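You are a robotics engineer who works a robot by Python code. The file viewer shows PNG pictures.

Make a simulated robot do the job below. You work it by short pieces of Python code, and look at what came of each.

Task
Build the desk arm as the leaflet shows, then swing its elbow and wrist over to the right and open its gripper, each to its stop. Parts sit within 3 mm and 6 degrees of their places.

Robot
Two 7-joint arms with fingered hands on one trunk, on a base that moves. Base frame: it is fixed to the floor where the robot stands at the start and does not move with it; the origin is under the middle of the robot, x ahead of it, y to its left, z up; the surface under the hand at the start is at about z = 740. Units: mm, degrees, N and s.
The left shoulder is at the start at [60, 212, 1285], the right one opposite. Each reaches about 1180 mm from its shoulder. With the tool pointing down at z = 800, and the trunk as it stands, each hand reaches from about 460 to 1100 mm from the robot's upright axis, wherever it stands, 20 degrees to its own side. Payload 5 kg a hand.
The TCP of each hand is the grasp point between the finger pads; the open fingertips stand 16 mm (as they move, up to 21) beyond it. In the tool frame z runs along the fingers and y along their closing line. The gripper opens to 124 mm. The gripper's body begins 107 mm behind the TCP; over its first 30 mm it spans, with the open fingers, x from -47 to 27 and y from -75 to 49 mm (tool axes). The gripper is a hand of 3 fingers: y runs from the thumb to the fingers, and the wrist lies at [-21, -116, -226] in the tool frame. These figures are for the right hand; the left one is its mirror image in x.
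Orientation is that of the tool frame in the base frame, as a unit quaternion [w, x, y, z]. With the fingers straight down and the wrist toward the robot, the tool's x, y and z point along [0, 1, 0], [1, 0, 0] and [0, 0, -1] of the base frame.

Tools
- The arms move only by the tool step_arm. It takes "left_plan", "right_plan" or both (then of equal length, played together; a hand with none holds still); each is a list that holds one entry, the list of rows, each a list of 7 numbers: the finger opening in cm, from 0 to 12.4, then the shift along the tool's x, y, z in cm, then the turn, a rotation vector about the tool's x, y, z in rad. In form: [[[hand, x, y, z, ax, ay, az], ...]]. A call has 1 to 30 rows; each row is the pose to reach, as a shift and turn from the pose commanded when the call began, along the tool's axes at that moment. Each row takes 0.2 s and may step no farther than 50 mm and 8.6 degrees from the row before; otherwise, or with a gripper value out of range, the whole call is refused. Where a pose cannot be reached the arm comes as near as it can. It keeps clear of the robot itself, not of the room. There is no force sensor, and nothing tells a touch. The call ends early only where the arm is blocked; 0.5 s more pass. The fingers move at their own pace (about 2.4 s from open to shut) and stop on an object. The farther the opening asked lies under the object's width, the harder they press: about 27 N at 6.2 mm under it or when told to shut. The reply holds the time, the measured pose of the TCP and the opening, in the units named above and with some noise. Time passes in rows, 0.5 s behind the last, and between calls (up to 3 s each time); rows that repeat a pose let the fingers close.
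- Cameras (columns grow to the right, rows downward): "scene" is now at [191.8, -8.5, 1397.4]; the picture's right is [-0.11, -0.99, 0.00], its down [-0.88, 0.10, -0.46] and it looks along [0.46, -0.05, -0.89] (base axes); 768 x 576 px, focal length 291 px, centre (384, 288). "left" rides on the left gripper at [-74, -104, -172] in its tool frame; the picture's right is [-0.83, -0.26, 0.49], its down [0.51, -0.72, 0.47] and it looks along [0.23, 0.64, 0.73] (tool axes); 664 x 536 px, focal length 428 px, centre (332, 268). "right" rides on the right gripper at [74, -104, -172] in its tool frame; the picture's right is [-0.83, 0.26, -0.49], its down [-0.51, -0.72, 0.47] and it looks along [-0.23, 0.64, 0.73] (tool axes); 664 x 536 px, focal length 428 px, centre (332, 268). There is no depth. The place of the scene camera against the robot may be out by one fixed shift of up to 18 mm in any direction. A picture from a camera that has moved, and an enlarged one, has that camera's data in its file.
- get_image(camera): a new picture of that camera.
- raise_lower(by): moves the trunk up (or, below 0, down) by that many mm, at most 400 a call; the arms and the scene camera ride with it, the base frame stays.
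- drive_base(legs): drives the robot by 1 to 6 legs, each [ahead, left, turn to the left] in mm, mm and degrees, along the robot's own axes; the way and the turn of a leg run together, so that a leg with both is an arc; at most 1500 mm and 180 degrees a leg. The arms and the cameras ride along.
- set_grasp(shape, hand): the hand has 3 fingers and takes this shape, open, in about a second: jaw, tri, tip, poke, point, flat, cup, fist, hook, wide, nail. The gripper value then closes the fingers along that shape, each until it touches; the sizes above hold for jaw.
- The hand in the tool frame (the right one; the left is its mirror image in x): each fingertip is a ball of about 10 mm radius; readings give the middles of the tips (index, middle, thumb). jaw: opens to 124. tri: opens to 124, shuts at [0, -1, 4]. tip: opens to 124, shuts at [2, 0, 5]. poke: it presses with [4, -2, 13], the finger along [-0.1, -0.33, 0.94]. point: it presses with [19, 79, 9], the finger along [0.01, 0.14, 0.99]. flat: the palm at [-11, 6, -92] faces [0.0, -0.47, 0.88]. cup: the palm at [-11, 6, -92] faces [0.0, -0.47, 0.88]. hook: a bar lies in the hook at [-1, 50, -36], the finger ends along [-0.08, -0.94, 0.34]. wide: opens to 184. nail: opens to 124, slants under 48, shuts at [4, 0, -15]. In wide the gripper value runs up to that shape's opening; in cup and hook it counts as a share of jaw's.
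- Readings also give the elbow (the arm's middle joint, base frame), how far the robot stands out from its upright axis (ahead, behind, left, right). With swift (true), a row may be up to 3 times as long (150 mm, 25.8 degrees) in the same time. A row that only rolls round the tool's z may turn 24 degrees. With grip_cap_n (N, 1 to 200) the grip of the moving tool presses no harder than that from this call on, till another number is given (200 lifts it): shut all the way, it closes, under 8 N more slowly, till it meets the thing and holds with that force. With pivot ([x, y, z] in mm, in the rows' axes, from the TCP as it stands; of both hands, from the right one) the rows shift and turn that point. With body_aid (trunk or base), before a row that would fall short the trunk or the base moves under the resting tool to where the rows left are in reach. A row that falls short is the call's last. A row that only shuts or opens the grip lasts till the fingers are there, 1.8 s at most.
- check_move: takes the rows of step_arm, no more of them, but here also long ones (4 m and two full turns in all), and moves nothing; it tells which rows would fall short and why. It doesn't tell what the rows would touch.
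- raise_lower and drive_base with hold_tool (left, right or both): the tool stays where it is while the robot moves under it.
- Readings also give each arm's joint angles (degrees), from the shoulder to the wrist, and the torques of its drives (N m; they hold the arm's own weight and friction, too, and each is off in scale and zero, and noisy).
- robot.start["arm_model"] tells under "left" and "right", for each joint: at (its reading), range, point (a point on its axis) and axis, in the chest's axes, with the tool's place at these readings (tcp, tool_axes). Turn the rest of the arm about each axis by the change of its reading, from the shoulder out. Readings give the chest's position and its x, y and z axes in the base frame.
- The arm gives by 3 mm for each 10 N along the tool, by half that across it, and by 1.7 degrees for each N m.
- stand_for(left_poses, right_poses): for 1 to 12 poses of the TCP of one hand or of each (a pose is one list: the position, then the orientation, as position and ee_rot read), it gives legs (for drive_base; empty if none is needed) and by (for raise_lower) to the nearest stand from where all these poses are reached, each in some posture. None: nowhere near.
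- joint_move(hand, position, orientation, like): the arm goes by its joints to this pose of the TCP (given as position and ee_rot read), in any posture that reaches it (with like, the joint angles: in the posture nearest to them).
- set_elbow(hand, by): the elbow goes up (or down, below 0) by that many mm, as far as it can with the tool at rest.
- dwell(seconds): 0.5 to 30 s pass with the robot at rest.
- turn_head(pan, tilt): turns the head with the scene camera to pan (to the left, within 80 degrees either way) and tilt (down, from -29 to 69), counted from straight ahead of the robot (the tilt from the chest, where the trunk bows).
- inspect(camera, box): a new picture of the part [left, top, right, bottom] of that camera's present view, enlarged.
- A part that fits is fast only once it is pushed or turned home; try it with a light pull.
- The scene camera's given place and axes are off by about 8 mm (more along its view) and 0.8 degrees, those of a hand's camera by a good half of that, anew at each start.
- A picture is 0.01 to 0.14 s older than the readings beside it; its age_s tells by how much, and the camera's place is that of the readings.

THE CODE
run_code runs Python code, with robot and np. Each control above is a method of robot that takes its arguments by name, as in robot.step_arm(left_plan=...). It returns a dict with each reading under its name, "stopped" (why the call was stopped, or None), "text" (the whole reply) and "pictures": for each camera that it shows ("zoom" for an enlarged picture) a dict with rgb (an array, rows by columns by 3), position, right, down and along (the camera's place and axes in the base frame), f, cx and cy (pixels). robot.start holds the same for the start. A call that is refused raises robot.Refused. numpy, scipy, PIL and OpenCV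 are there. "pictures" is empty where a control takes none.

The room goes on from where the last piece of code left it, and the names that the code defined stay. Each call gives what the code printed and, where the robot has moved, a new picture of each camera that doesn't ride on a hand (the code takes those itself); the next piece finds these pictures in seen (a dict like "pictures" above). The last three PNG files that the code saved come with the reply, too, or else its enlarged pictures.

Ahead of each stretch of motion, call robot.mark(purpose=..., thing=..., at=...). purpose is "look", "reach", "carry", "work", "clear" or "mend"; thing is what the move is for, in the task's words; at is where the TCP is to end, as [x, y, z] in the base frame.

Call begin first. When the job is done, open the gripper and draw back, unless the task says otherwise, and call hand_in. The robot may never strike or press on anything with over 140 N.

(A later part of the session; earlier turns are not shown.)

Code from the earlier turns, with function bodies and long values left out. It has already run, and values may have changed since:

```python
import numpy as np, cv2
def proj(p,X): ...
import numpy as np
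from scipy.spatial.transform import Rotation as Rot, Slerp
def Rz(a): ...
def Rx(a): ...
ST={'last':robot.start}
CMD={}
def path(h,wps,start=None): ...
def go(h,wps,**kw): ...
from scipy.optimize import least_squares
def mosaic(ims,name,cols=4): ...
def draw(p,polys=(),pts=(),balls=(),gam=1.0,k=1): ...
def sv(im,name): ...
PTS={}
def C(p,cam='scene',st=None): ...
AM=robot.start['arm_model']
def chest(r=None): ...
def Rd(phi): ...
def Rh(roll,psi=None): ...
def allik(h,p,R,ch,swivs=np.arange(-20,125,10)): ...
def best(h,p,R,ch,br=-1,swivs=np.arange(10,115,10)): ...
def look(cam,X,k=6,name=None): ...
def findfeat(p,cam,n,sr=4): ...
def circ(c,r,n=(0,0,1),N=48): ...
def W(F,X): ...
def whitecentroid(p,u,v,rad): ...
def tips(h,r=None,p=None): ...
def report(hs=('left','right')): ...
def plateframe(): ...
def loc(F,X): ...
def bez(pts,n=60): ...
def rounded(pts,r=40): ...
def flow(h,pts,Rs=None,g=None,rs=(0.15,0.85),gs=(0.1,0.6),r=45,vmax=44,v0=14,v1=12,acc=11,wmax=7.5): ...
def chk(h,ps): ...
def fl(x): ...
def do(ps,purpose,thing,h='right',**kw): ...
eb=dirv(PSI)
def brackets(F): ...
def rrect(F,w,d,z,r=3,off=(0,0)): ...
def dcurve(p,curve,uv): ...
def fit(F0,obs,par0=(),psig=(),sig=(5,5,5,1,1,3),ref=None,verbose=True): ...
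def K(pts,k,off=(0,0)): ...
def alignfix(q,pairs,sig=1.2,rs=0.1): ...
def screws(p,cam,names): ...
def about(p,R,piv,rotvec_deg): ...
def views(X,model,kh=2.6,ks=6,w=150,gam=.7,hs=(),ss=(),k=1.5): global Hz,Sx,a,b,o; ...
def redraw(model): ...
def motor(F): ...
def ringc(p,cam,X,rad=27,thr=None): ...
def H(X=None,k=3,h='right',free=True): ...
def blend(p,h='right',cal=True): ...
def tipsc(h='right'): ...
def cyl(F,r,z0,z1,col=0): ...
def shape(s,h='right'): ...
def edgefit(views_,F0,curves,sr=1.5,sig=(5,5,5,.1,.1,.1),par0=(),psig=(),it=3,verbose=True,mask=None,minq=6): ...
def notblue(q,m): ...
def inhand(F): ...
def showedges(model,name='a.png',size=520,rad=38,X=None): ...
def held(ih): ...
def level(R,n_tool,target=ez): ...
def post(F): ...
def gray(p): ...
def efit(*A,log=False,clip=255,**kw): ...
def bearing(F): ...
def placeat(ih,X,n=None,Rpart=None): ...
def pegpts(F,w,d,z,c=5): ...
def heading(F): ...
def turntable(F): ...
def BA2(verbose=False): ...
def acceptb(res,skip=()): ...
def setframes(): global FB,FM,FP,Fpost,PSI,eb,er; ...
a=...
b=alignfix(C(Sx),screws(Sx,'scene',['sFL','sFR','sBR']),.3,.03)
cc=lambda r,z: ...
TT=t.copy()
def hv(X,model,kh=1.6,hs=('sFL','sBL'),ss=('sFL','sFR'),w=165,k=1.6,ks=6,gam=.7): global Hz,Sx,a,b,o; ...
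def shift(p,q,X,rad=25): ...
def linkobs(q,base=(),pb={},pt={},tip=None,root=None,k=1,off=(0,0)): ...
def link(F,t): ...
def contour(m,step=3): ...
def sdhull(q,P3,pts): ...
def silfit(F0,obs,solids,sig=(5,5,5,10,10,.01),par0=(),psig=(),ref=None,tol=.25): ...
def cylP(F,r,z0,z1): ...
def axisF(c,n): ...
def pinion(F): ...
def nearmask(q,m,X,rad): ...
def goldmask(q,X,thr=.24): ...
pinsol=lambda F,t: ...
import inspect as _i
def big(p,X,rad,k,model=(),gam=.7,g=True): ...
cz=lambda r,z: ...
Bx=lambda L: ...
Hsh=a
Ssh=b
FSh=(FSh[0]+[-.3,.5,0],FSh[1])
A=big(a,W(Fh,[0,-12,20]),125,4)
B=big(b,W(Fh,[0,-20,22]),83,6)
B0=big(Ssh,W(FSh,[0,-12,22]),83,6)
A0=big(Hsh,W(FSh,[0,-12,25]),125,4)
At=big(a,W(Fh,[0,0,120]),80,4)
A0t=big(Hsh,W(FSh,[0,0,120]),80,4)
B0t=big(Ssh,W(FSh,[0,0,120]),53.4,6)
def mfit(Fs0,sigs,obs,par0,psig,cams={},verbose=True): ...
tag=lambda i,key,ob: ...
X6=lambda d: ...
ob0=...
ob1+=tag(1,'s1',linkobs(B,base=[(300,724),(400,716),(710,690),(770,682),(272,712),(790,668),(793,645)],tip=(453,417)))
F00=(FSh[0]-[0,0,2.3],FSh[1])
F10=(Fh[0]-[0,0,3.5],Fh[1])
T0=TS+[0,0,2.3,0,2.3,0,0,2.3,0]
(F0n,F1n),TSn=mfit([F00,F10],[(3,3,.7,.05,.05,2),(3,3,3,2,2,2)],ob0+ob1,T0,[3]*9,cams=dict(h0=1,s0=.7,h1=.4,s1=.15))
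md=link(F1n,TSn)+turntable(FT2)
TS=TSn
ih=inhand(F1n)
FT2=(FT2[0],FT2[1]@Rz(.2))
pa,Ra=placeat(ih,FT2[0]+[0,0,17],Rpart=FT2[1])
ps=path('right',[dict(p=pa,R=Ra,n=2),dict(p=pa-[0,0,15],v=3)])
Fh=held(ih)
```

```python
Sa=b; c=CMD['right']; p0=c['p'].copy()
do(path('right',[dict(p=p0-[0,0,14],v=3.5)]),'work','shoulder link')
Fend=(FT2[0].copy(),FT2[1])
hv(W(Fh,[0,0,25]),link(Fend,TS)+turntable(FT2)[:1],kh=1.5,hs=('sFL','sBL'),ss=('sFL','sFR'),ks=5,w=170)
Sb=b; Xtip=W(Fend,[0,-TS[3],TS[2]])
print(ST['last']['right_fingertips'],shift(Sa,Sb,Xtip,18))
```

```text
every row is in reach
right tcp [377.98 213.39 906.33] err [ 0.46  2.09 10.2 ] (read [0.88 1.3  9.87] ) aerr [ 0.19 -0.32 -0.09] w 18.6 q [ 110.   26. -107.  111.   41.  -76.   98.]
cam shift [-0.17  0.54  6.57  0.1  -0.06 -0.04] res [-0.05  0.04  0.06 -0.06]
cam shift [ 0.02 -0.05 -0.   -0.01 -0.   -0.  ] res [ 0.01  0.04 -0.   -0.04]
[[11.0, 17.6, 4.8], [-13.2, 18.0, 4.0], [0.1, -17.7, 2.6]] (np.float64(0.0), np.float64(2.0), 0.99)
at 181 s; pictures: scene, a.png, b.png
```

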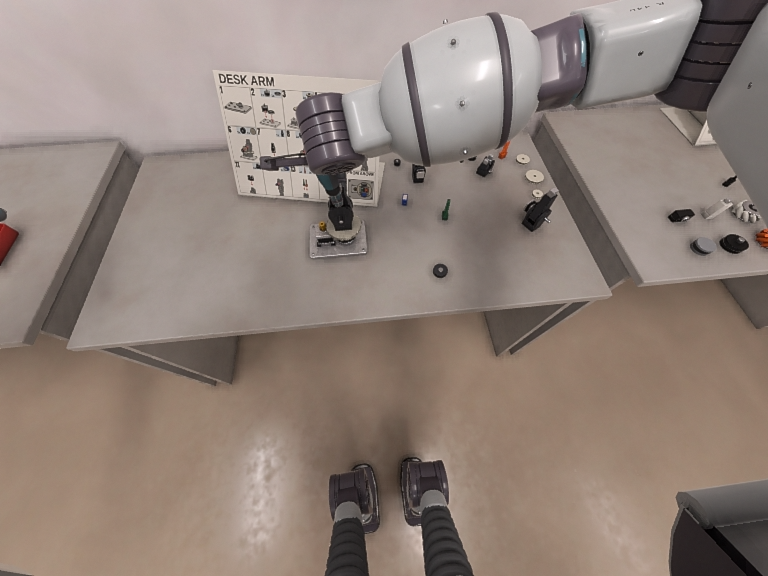

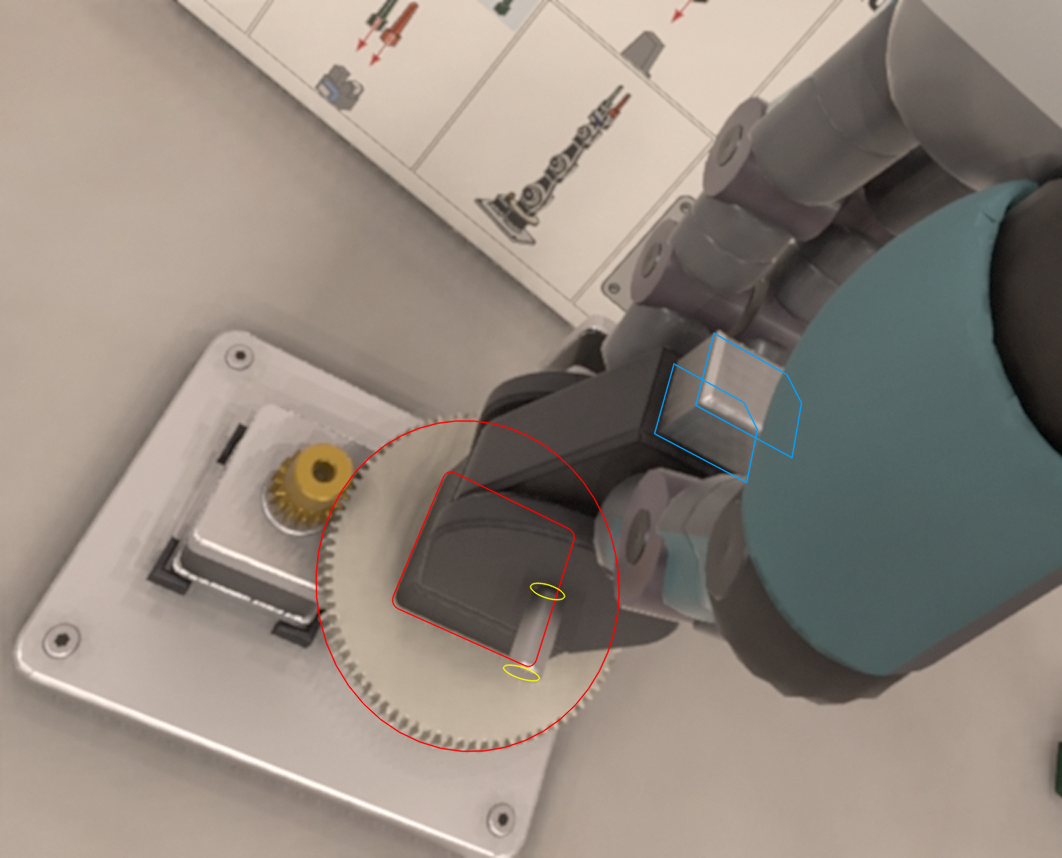

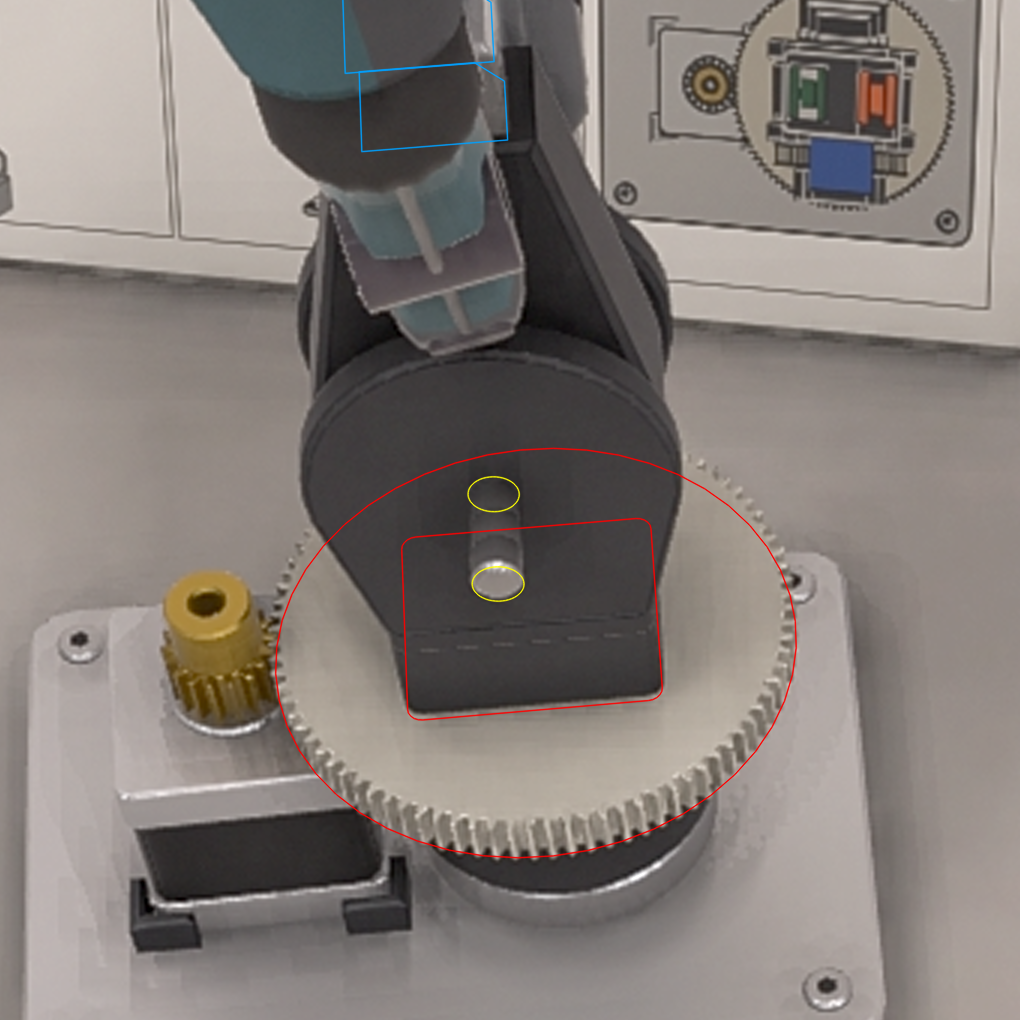

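```python
do(path('right',[dict(p=np.r_[p0[:2],913.],v=6)]),'work','shoulder link')
Sc=C(look('scene',W(Fh,[0,0,25]),5)); Sc=alignfix(Sc,[(PTS[n],findfeat(Sc,'scene',n,3)[0]) for n in ()] ,.3,.03) if 0 else Sc
Sc['c']=1
print(shift(Sb,Sc,Xtip,18),shift(Sb,Sc,PTS['sFL'],12) if 0 else '',shift(Sb,Sc,FT2[0]-44*eb,14))
mosaic([draw(big(q,W(Fend,[0,-20,15]),80,3.2),[],gam=.5) for q in (Sa,Sb,Sc)],'a.png')
```

```text
every row is in reach
right tcp [379.15 212.8  908.51] err [ 1.64  1.5  -4.49] (read [ 0.58 -0.5  -4.2 ] ) aerr [-0.17  0.21 -0.01] w 17.2 q [ 110.   26. -106.  111.   42.  -77.   98.]
(np.float64(6.25), np.float64(-6.25), 0.6)  (np.float64(-3.0), np.float64(-4.25), 0.88)
at 182 s; pictures: scene, a.png
```

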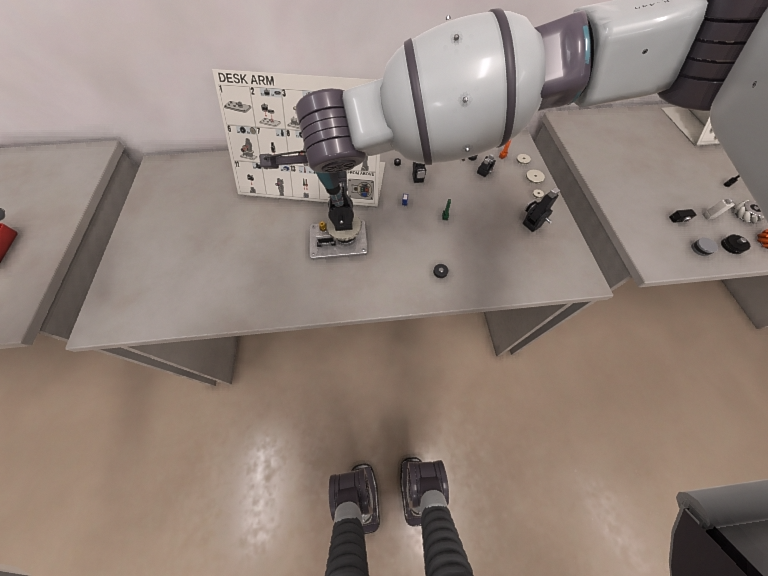

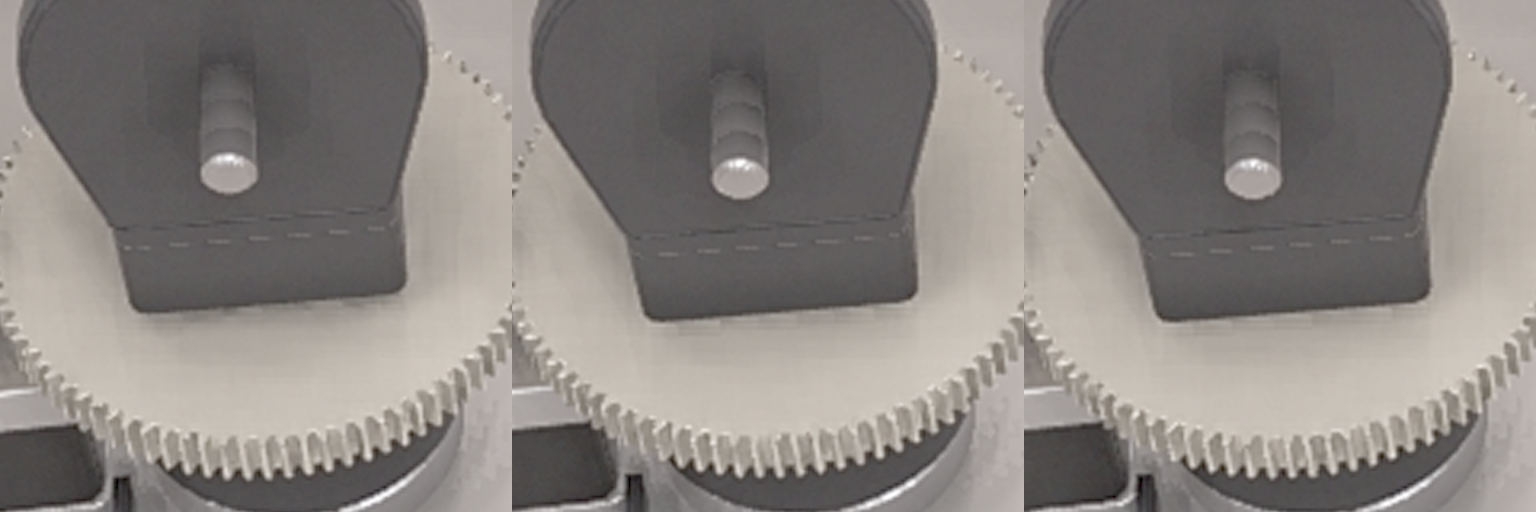

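```python
import linecache
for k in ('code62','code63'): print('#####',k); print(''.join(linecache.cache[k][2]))
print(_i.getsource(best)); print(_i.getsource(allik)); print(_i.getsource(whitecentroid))
Sg=C(look('scene',(PTS['gL']+PTS['gS']+PTS['gM'])/3,6))
def gear(F,R,t=10.): return cyl(F,R,-t,0)+[(circ(F[0],4.25,F[1][:,2]),1)]
I3=np.eye(3); GR=dict(gL=27.,gM=21.,gS=15.)
sv(draw(Sg,sum([gear((PTS[n],I3),GR[n]) for n in GR],[]),gam=.8,k=2),'a.png')
sv(draw(C(look('scene',[520,400,900],2.2)),[],k=2),'b.png')
```

```text
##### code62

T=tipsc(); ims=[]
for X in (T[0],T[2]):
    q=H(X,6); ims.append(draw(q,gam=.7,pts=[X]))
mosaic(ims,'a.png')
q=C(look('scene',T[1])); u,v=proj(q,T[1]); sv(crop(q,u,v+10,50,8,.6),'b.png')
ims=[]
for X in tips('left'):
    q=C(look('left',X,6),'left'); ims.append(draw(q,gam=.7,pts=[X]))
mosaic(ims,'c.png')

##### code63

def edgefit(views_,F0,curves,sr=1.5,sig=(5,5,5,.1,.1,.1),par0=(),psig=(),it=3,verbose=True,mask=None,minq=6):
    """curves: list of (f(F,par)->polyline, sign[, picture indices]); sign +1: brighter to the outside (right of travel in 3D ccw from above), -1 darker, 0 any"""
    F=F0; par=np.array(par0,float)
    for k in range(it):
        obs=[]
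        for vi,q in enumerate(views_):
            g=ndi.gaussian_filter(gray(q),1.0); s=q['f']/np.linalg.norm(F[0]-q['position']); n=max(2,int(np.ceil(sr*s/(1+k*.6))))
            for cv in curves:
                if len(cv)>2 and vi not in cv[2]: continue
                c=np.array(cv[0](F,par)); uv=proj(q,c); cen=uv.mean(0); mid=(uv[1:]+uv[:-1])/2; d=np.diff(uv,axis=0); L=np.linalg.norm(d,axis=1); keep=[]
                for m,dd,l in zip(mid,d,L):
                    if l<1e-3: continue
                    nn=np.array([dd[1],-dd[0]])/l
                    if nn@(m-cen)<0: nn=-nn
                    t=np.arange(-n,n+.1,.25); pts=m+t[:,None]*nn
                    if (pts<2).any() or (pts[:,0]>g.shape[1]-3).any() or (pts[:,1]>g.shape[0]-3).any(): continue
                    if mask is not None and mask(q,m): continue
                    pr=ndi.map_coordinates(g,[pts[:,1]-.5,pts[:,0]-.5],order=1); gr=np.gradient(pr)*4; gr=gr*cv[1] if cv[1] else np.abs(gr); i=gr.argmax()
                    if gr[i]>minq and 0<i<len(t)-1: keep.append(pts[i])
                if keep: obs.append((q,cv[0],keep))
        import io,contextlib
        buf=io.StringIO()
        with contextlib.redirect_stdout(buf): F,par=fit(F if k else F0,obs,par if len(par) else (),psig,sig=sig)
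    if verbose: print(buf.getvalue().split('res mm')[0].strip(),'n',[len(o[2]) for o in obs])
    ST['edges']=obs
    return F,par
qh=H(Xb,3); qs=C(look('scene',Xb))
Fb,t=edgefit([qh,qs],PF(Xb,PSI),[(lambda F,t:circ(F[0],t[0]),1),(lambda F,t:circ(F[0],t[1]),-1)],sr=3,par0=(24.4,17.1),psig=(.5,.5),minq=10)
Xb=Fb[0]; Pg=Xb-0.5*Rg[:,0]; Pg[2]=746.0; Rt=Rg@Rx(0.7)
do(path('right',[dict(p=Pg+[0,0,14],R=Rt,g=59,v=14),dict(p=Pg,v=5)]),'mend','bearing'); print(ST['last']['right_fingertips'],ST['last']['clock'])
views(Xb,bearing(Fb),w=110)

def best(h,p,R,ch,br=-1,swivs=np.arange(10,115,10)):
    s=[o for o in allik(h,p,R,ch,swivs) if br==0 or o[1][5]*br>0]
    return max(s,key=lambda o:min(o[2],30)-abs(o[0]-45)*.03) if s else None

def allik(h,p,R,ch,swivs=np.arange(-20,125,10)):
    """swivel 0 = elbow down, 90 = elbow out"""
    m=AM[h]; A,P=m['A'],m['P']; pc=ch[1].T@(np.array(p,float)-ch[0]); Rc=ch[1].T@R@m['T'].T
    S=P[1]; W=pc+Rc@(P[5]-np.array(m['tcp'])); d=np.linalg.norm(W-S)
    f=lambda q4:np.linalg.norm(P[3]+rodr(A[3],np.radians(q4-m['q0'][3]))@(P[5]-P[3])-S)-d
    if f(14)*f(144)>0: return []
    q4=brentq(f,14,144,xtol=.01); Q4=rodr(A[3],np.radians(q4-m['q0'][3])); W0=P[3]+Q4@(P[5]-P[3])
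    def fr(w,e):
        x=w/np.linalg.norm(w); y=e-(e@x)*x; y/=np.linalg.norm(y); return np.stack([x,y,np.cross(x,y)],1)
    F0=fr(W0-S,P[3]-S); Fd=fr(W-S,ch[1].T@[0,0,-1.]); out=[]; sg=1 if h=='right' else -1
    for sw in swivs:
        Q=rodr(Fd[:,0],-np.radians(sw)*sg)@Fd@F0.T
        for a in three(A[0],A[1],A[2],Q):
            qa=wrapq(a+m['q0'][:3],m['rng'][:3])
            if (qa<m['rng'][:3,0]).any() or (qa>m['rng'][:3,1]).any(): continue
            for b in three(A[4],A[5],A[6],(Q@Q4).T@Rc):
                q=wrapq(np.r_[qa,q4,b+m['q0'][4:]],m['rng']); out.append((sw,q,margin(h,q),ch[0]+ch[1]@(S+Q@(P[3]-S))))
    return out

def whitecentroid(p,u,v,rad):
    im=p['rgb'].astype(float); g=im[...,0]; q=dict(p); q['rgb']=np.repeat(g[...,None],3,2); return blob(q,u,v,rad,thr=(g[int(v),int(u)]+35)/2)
at 182 s; pictures: a.png, b.png
```

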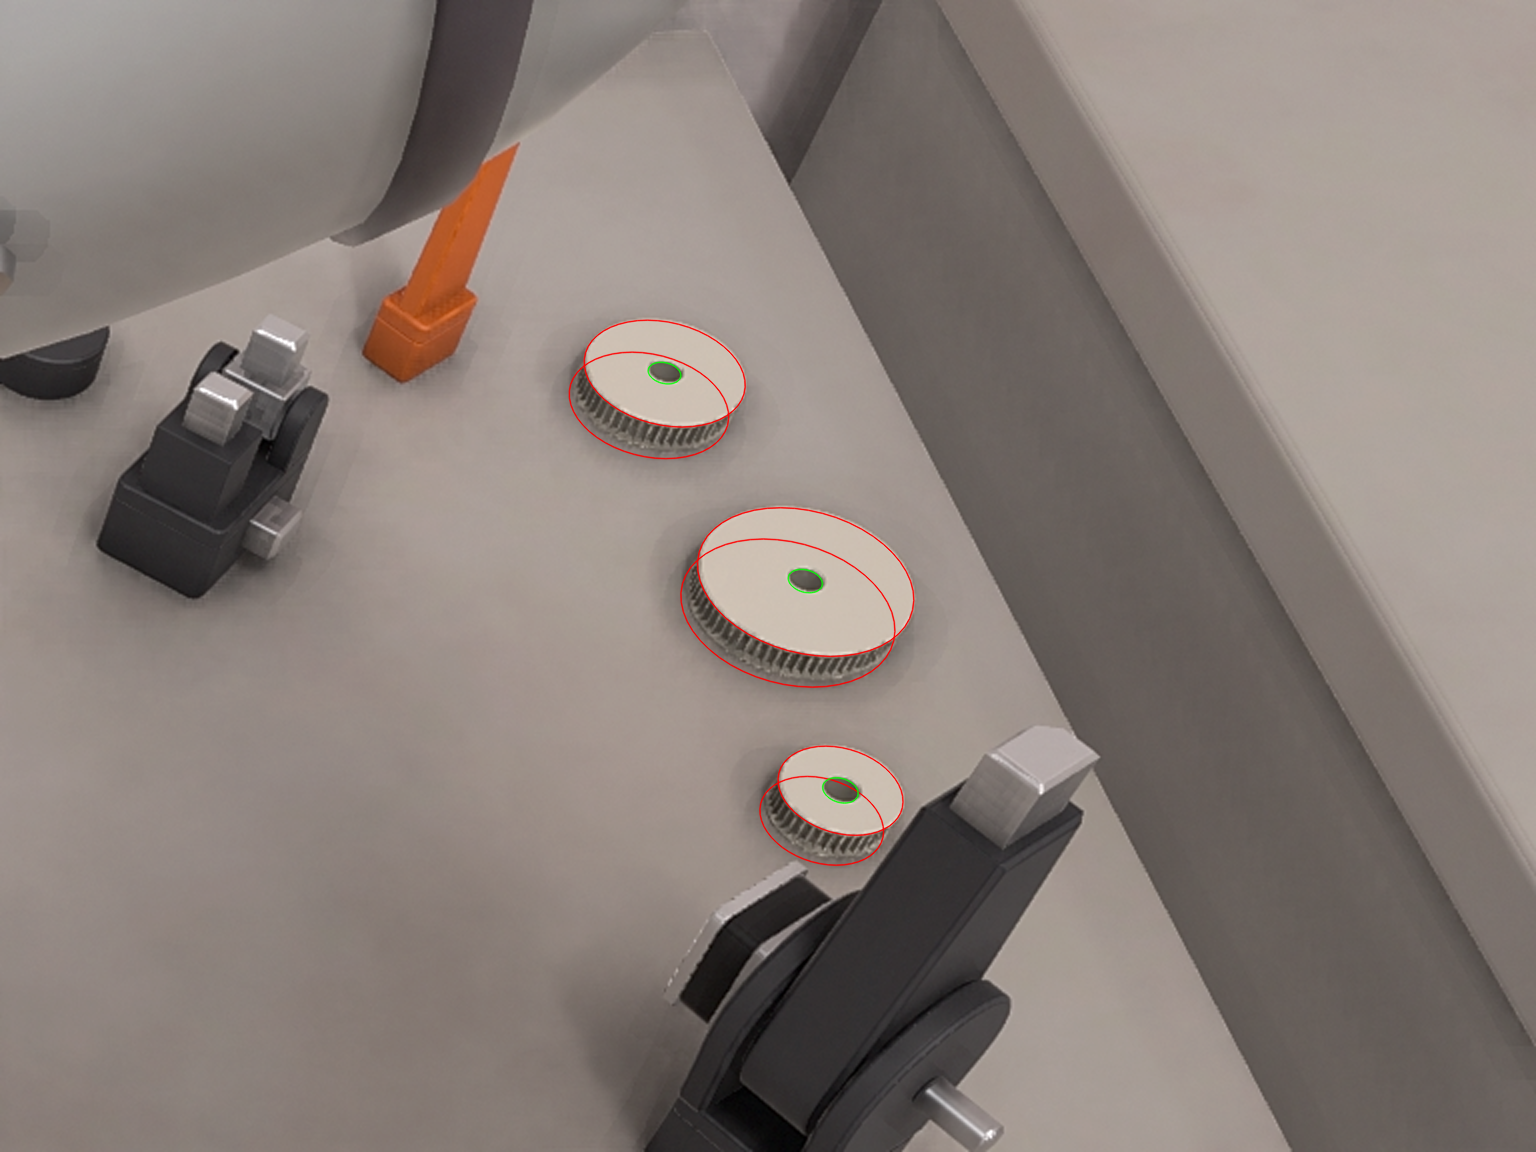

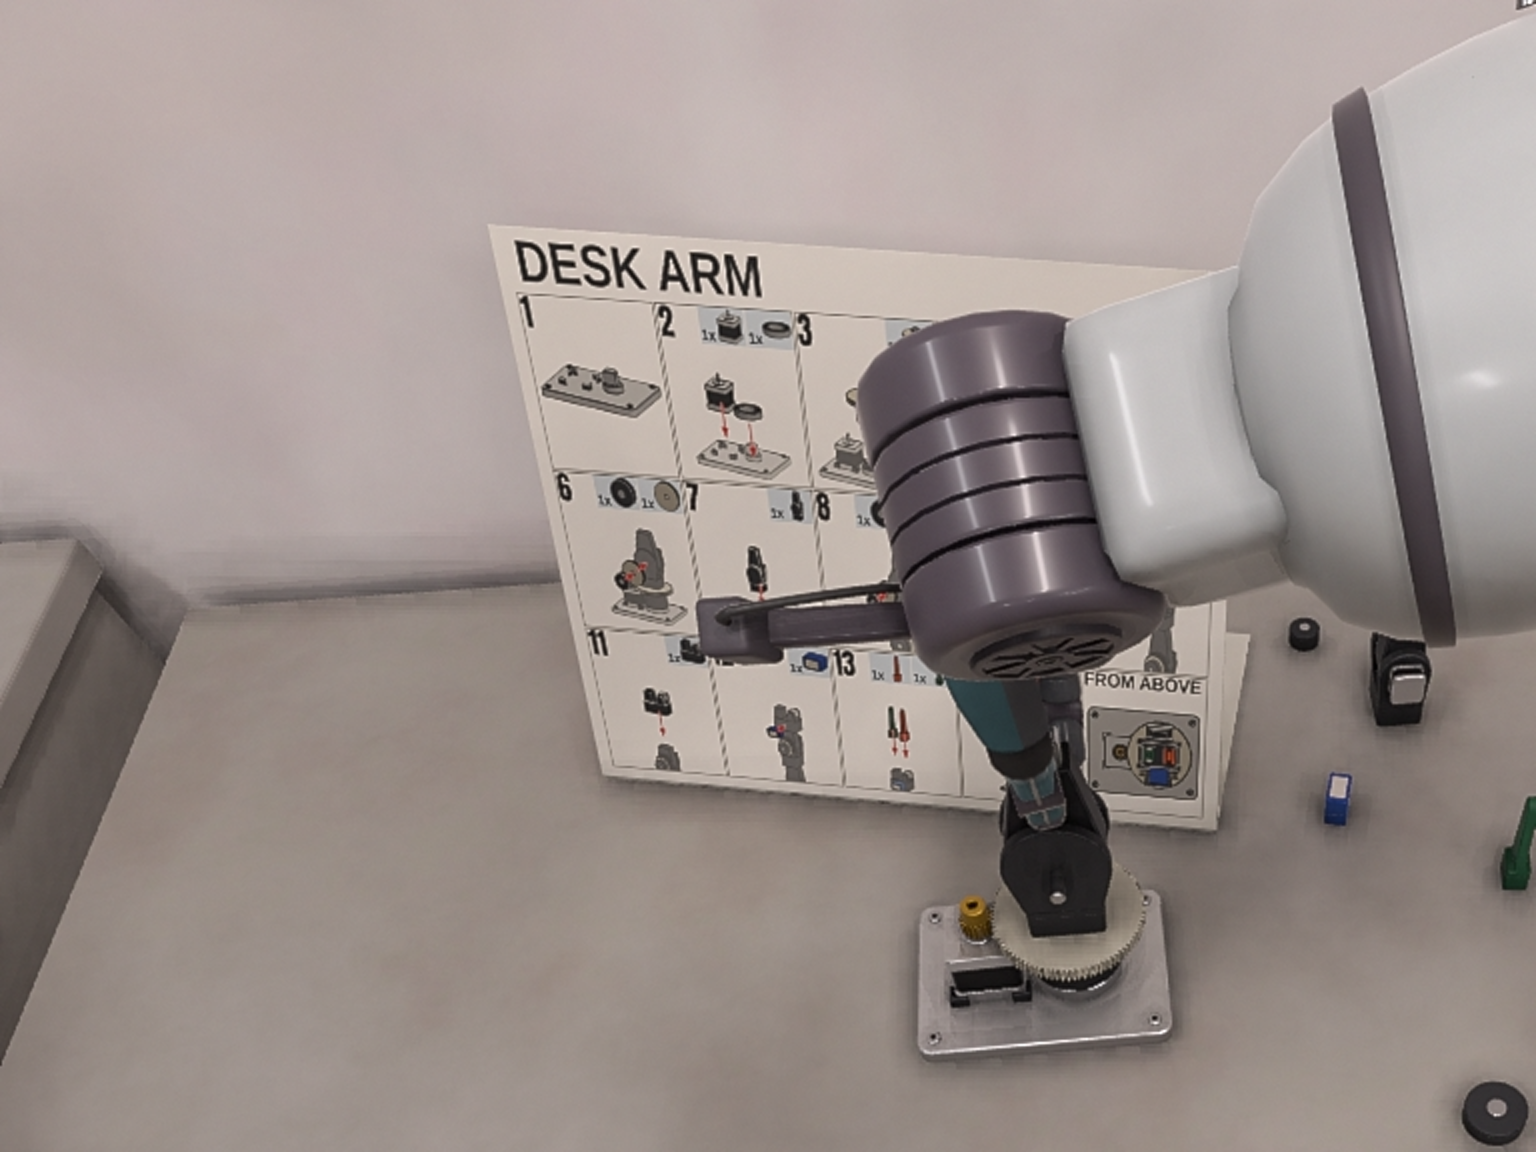

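```python
ch=chest()
def showik(p,R,h='right',sw=np.arange(20,115,15),br=0):
    for s,q,m,e in allik(h,p,R,ch,sw):
        if m>0 and q[5]*br>=0: print('  ',s,np.round(q),round(m),np.round(e))
for phi in (60,90,110):
    print('pick',phi); showik([681,-326,745],Rd(phi))
AX=W(Fend,[0,-25,TS[2]])
for roll in (60,90):
    print('put',roll); showik(AX,Rh(roll))
```

```text
pick 60
   20 [  74.   30.   -1.   28. -125.   74.  100.] 26 [ 219. -333. 1053.]
   20 [ 74.  30.  -1.  28.  55. -74. -80.] 26 [ 219. -333. 1053.]
   35 [  75.   33.  -16.   28. -111.   71.  102.] 26 [ 217. -351. 1062.]
   35 [ 75.  33. -16.  28.  69. -71. -78.] 26 [ 217. -351. 1062.]
   50 [ 76.  36. -31.  28. -96.  67. 103.] 26 [ 217. -367. 1074.]
   50 [ 76.  36. -31.  28.  84. -67. -77.] 26 [ 217. -367. 1074.]
   65 [ 79.  39. -48.  28. -82.  63. 103.] 26 [ 219. -379. 1091.]
   65 [ 79.  39. -48.  28.  98. -63. -77.] 26 [ 219. -379. 1091.]
   80 [ 83.  41. -65.  28. -67.  60. 102.] 26 [ 224. -387. 1109.]
   80 [ 83.  41. -65.  28. 113. -60. -78.] 26 [ 224. -387. 1109.]
   95 [ 88.  42. -82.  28. -51.  57. 100.] 26 [ 230. -390. 1128.]
   95 [ 88.  42. -82.  28. 129. -57. -80.] 26 [ 230. -390. 1128.]
   110 [  92.   42. -100.   28.  -35.   54.   96.] 26 [ 238. -387. 1147.]
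   110 [  92.   42. -100.   28.  145.  -54.  -84.] 19 [ 238. -387. 1147.]
pick 90
pick 110
put 60
   20 [ 26.  16. -37. 117.  -0. -38. -99.] 27 [ -92. -281.  823.]
   35 [ 35.  25. -49. 117. -10. -39. -77.] 27 [ -17. -331.  857.]
   50 [ 47.  32. -63. 117. 162.  42. 122.] 2 [  61. -362.  907.]
   50 [ 47.  32. -63. 117. -18. -42. -58.] 27 [  61. -362.  907.]
   65 [ 61.  36. -80. 117. 157.  47. 140.] 7 [ 135. -371.  969.]
   65 [ 61.  36. -80. 117. -24. -47. -40.] 27 [ 135. -371.  969.]
   80 [ 76.  37. -97. 117. 153.  52. 156.] 11 [ 200. -357. 1039.]
   80 [ 76.  37. -97. 117. -27. -52. -24.] 27 [ 200. -357. 1039.]
   95 [  91.   33. -114.  117.  152.   58.  170.] 2 [ 253. -322. 1113.]
   95 [  91.   33. -114.  117.  -28.  -58.  -10.] 27 [ 253. -322. 1113.]
   110 [ 103.   27. -129.  117.  -27.  -65.    4.] 18 [ 289. -268. 1185.]
put 90
   20 [ 23.  17. -34. 112.   5. -12. -81.] 32 [-119. -294.  822.]
   35 [ 31.  26. -46. 112. 141.  16. 152.] 20 [ -46. -346.  853.]
   35 [ 31.  26. -46. 112. -39. -16. -28.] 32 [ -46. -346.  853.]
   50 [ 42.  33. -61. 112. -55. -26.  -3.] 32 [  30. -378.  897.]
   65 [  56.   38.  -78.  112.  121.   36. -169.] 3 [ 105. -388.  953.]
   65 [ 56.  38. -78. 112. -59. -36.  11.] 32 [ 105. -388.  953.]
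   80 [  71.   38.  -96.  112.  121.   48. -159.] 13 [ 174. -376. 1016.]
   80 [ 71.  38. -96. 112. -59. -48.  21.] 32 [ 174. -376. 1016.]
   95 [  85.   35. -114.  112.  124.   58. -151.] 21 [ 232. -342. 1082.]
   95 [  85.   35. -114.  112.  -56.  -58.   29.] 32 [ 232. -342. 1082.]
   110 [  97.   29. -130.  112.  128.   69. -142.] 17 [ 274. -288. 1147.]
   110 [  97.   29. -130.  112.  -52.  -69.   38.] 17 [ 274. -288. 1147.]
at 182 s; pictures: none, as the robot has not moved
```

```python
for n,X in dict(gL=[681,-326,742],gM=[756,-298,735],gS=[607,-326,735],capM=[751,-135,755],capS=[694,103,755],orange=[768,-236,790],grip=[688,-175,775],capL=[305,-45,755]).items():
    out=[]
    for phi in range(-135,136,15):
        s=best('right',X,Rd(phi),ch,-1)
        if s and s[2]>3: out.append(f'{phi}:{s[2]:.0f}/{s[1][3]:.0f}')
    print(n,' '.join(out))
print(AM['right']['rng'])
```

```text
gL -105:16/18 -90:32/39 -75:32/50 -60:33/57 -45:40/62 -30:48/65 -15:54/65 0:58/64 15:57/59 30:51/53 45:41/43 60:26/28
gM -60:24/26 -45:36/38 -30:41/43 -15:42/44 0:39/41 15:33/35 30:16/18
gS -135:18/30 -120:22/43 -105:27/54 -90:32/62 -75:33/69 -60:30/74 -45:34/78 -30:42/80 -15:49/80 0:54/79 15:55/75 30:53/70 45:48/64 60:42/56 75:34/46 90:30/33
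capM -60:26/28 -45:38/40 -30:43/47 -15:45/50 0:47/50 15:45/47 30:38/40 45:25/27
capS -45:29/35 -30:31/45 -15:32/51 0:35/54 15:36/54 30:37/51 45:37/45 60:33/35
orange -60:29/31 -45:40/42 -30:45/47 -15:47/49 0:45/47 15:41/43 30:31/33
grip -90:29/37 -75:31/49 -60:30/58 -45:31/64 -30:39/68 -15:46/70 0:52/69 15:54/67 30:54/62 45:52/55 60:44/46 75:30/32
capL -135:23/97 -120:14/100 -105:6/103 -75:5/111 -60:12/115 -45:17/119 -30:22/122 -15:20/124 0:19/125 15:19/125 30:20/124 45:23/121 60:26/118 75:30/114 90:32/110 105:33/106 120:33/102 135:33/99
[[ -66.  170.]
 [ -23.  147.]
 [-147.  147.]
 [   2.  144.]
 [-164.  164.]
 [-115.  115.]
 [-172.  172.]]
at 182 s; pictures: none, as the robot has not moved
```

```python
c=CMD['right']; p0=np.r_[c['p'][:2],908.5]
robot.mark(purpose='clear',thing='shoulder link',at=fl(p0+[0,0,55]))
go('right',[dict(p=p0,n=1),dict(g=40,n=2),dict(p=p0+[0,0,15],n=1),dict(p=p0+[0,0,55],v=20)],quiet=True)
r=shape('nail')
sv(draw(H(),link(Fend,TS),balls=[(X,9.5) for X in tipsc()],k=1.5,gam=.7),'a.png')
Hlink=H(W(Fend,[0,-10,90]),1.8); Slink=C(look('scene',W(Fend,[0,0,65]),4.5))
sv(draw(Slink,link(Fend,TS),k=2,gam=.6),'b.png')
```

```text
110.5 [[1.2, 69.6, 2.6], [-12.6, -3.3, -52.0], [0.0, -71.6, 2.5]] 185.9
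at 187 s; pictures: scene, a.png, b.png
```

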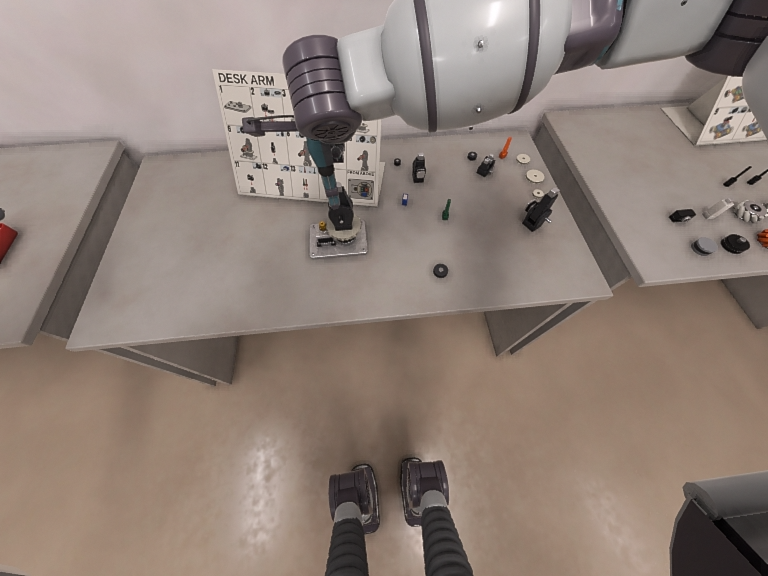

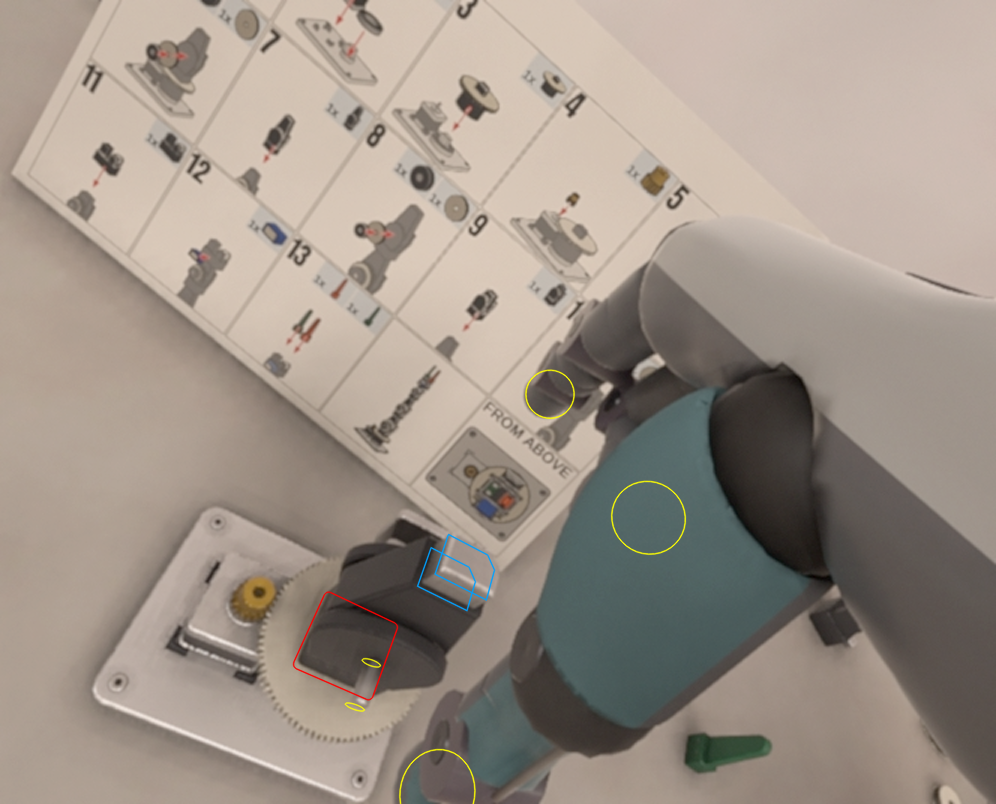

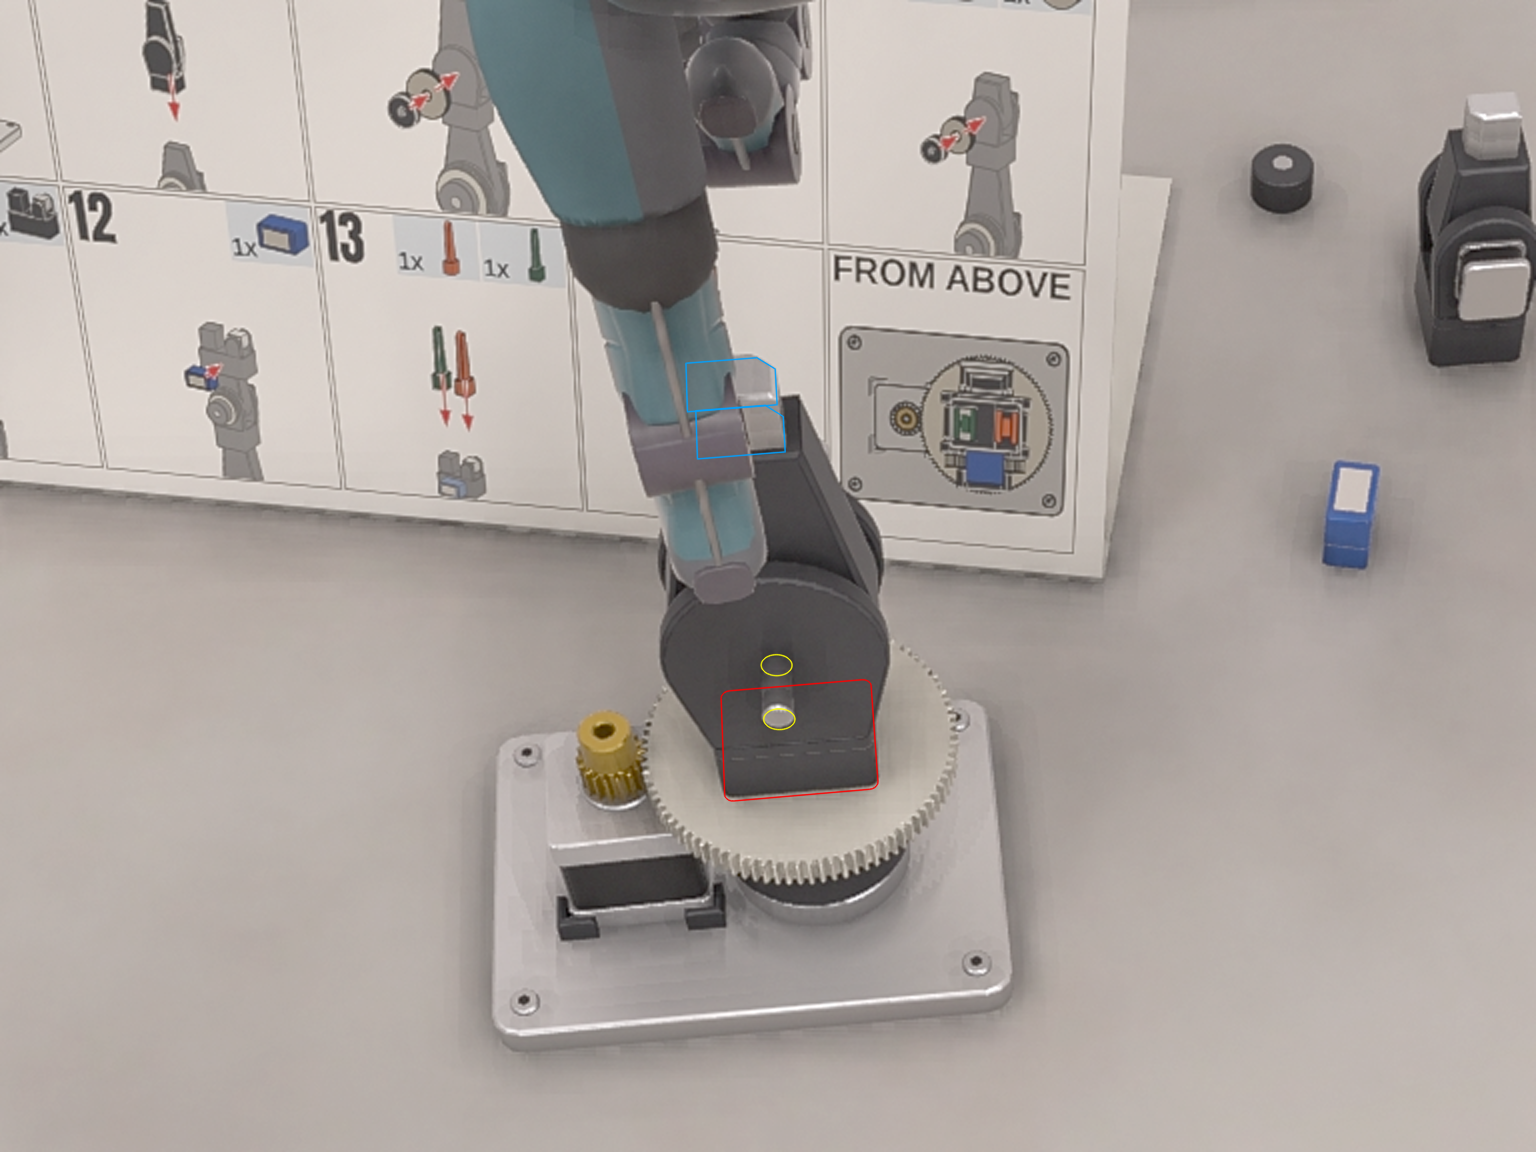

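```python
Xg=PTS['gL'].copy(); Rg=Rd(45); c=CMD['right']
ph=np.r_[Xg[:2],772.]-1.0*Rg[:,0]
ps=flow('right',[[420,130,965],[655,-285,870],ph+[0,0,40],ph],Rs=[Rg],g=63,gs=(.15,.6),r=50,v0=14,v1=8)
do(ps,'reach','large gear')
Fg=(Xg,I3)
hv(Xg,gear(Fg,27,8.5),kh=2,hs=(),ss=(),w=130)
print(ST['last']['right_fingertips'])
```

```text
every row is in reach
right tcp [ 681.54 -326.79  771.94] err [ 0.08 -0.42 -0.06] (read [ 0.84 -0.23  1.2 ] ) aerr [-0.2   0.27 -0.23] w 62.8 q [ 93.  51. -95.  47. 128. -40. -56.]
[[0.3, 41.1, -2.5], [-13.7, -3.7, -57.0], [-0.3, -41.7, -4.0]]
at 193 s; pictures: scene, a.png, b.png
```

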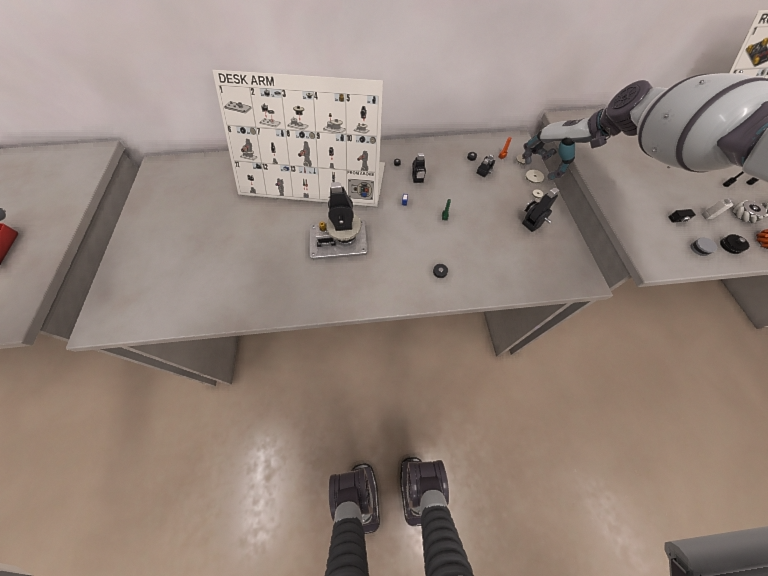

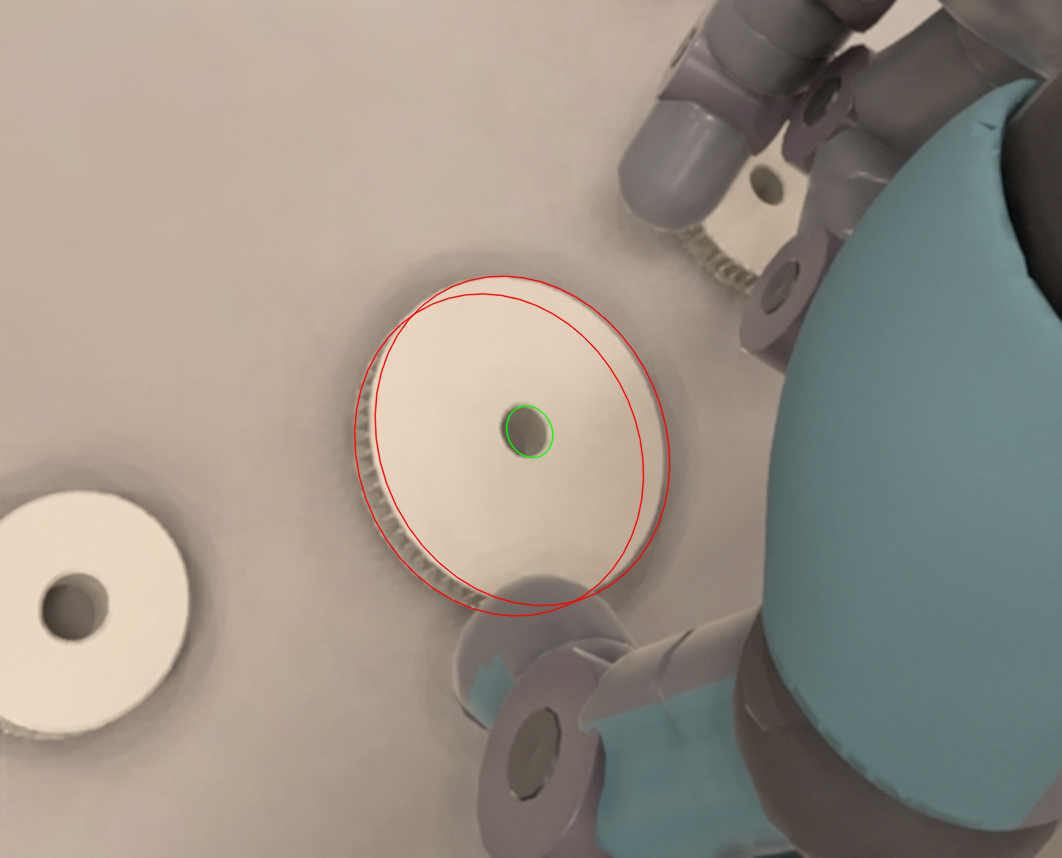

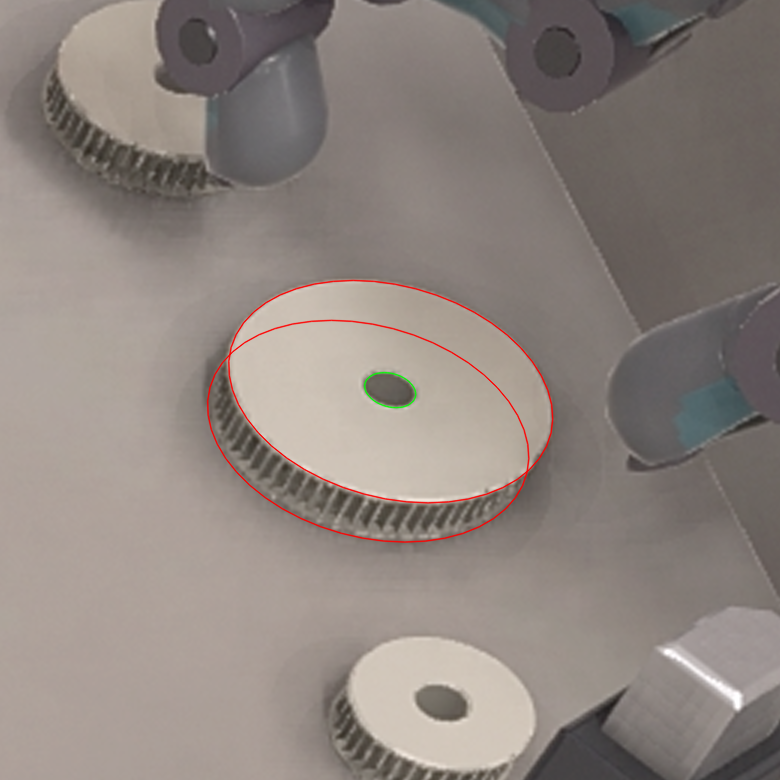

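```python
xy=CMD['right']['p']*[1,1,0]+1.0*Rg[:,0]; Rt=Rg@Rx(-0.7)
do(path('right',[dict(p=xy+[0,0,757],R=Rt,g=59,v=15),dict(p=xy+[0,0,746],v=5.5)]),'reach','large gear'); print(ST['last']['right_fingertips'])
robot.mark(purpose='reach',thing='large gear',at=fl(xy+[0,0,737.5]))
go('right',[dict(p=xy+[0,0,741.3],g=55.8,n=2),dict(p=xy+[0,0,738.2],g=52.3,n=2),dict(p=xy+[0,0,737.2],g=44,n=3)],grip_cap_n=10); print(ST['last']['right_fingertips'])
hv(Xg,gear(Fg,27,8.5),kh=2,hs=(),ss=(),w=130)
```

```text
every row is in reach
right tcp [ 679.92 -324.67  746.55] err [-0.83  0.99  0.55] (read [-0.05 -0.04  0.3 ] ) aerr [-0.12  0.17 -0.23] w 58.4 q [ 90.  49. -92.  44. 129. -40. -60.]
[[1.2, 39.4, -5.8], [-13.7, -3.7, -57.0], [1.3, -38.4, -6.9]]
right tcp [ 681.26 -325.08  741.08] err [0.52 0.58 3.88] (read [-0.05 -0.14  3.4 ] ) aerr [ 0.08 -0.12 -0.41] w 53.9 q [ 89.  49. -91.  43. 130. -40. -61.]
[[2.5, 35.1, -9.9], [-13.0, -3.5, -64.9], [1.9, -34.7, -11.3]]
at 196 s; pictures: scene, a.png, b.png
```

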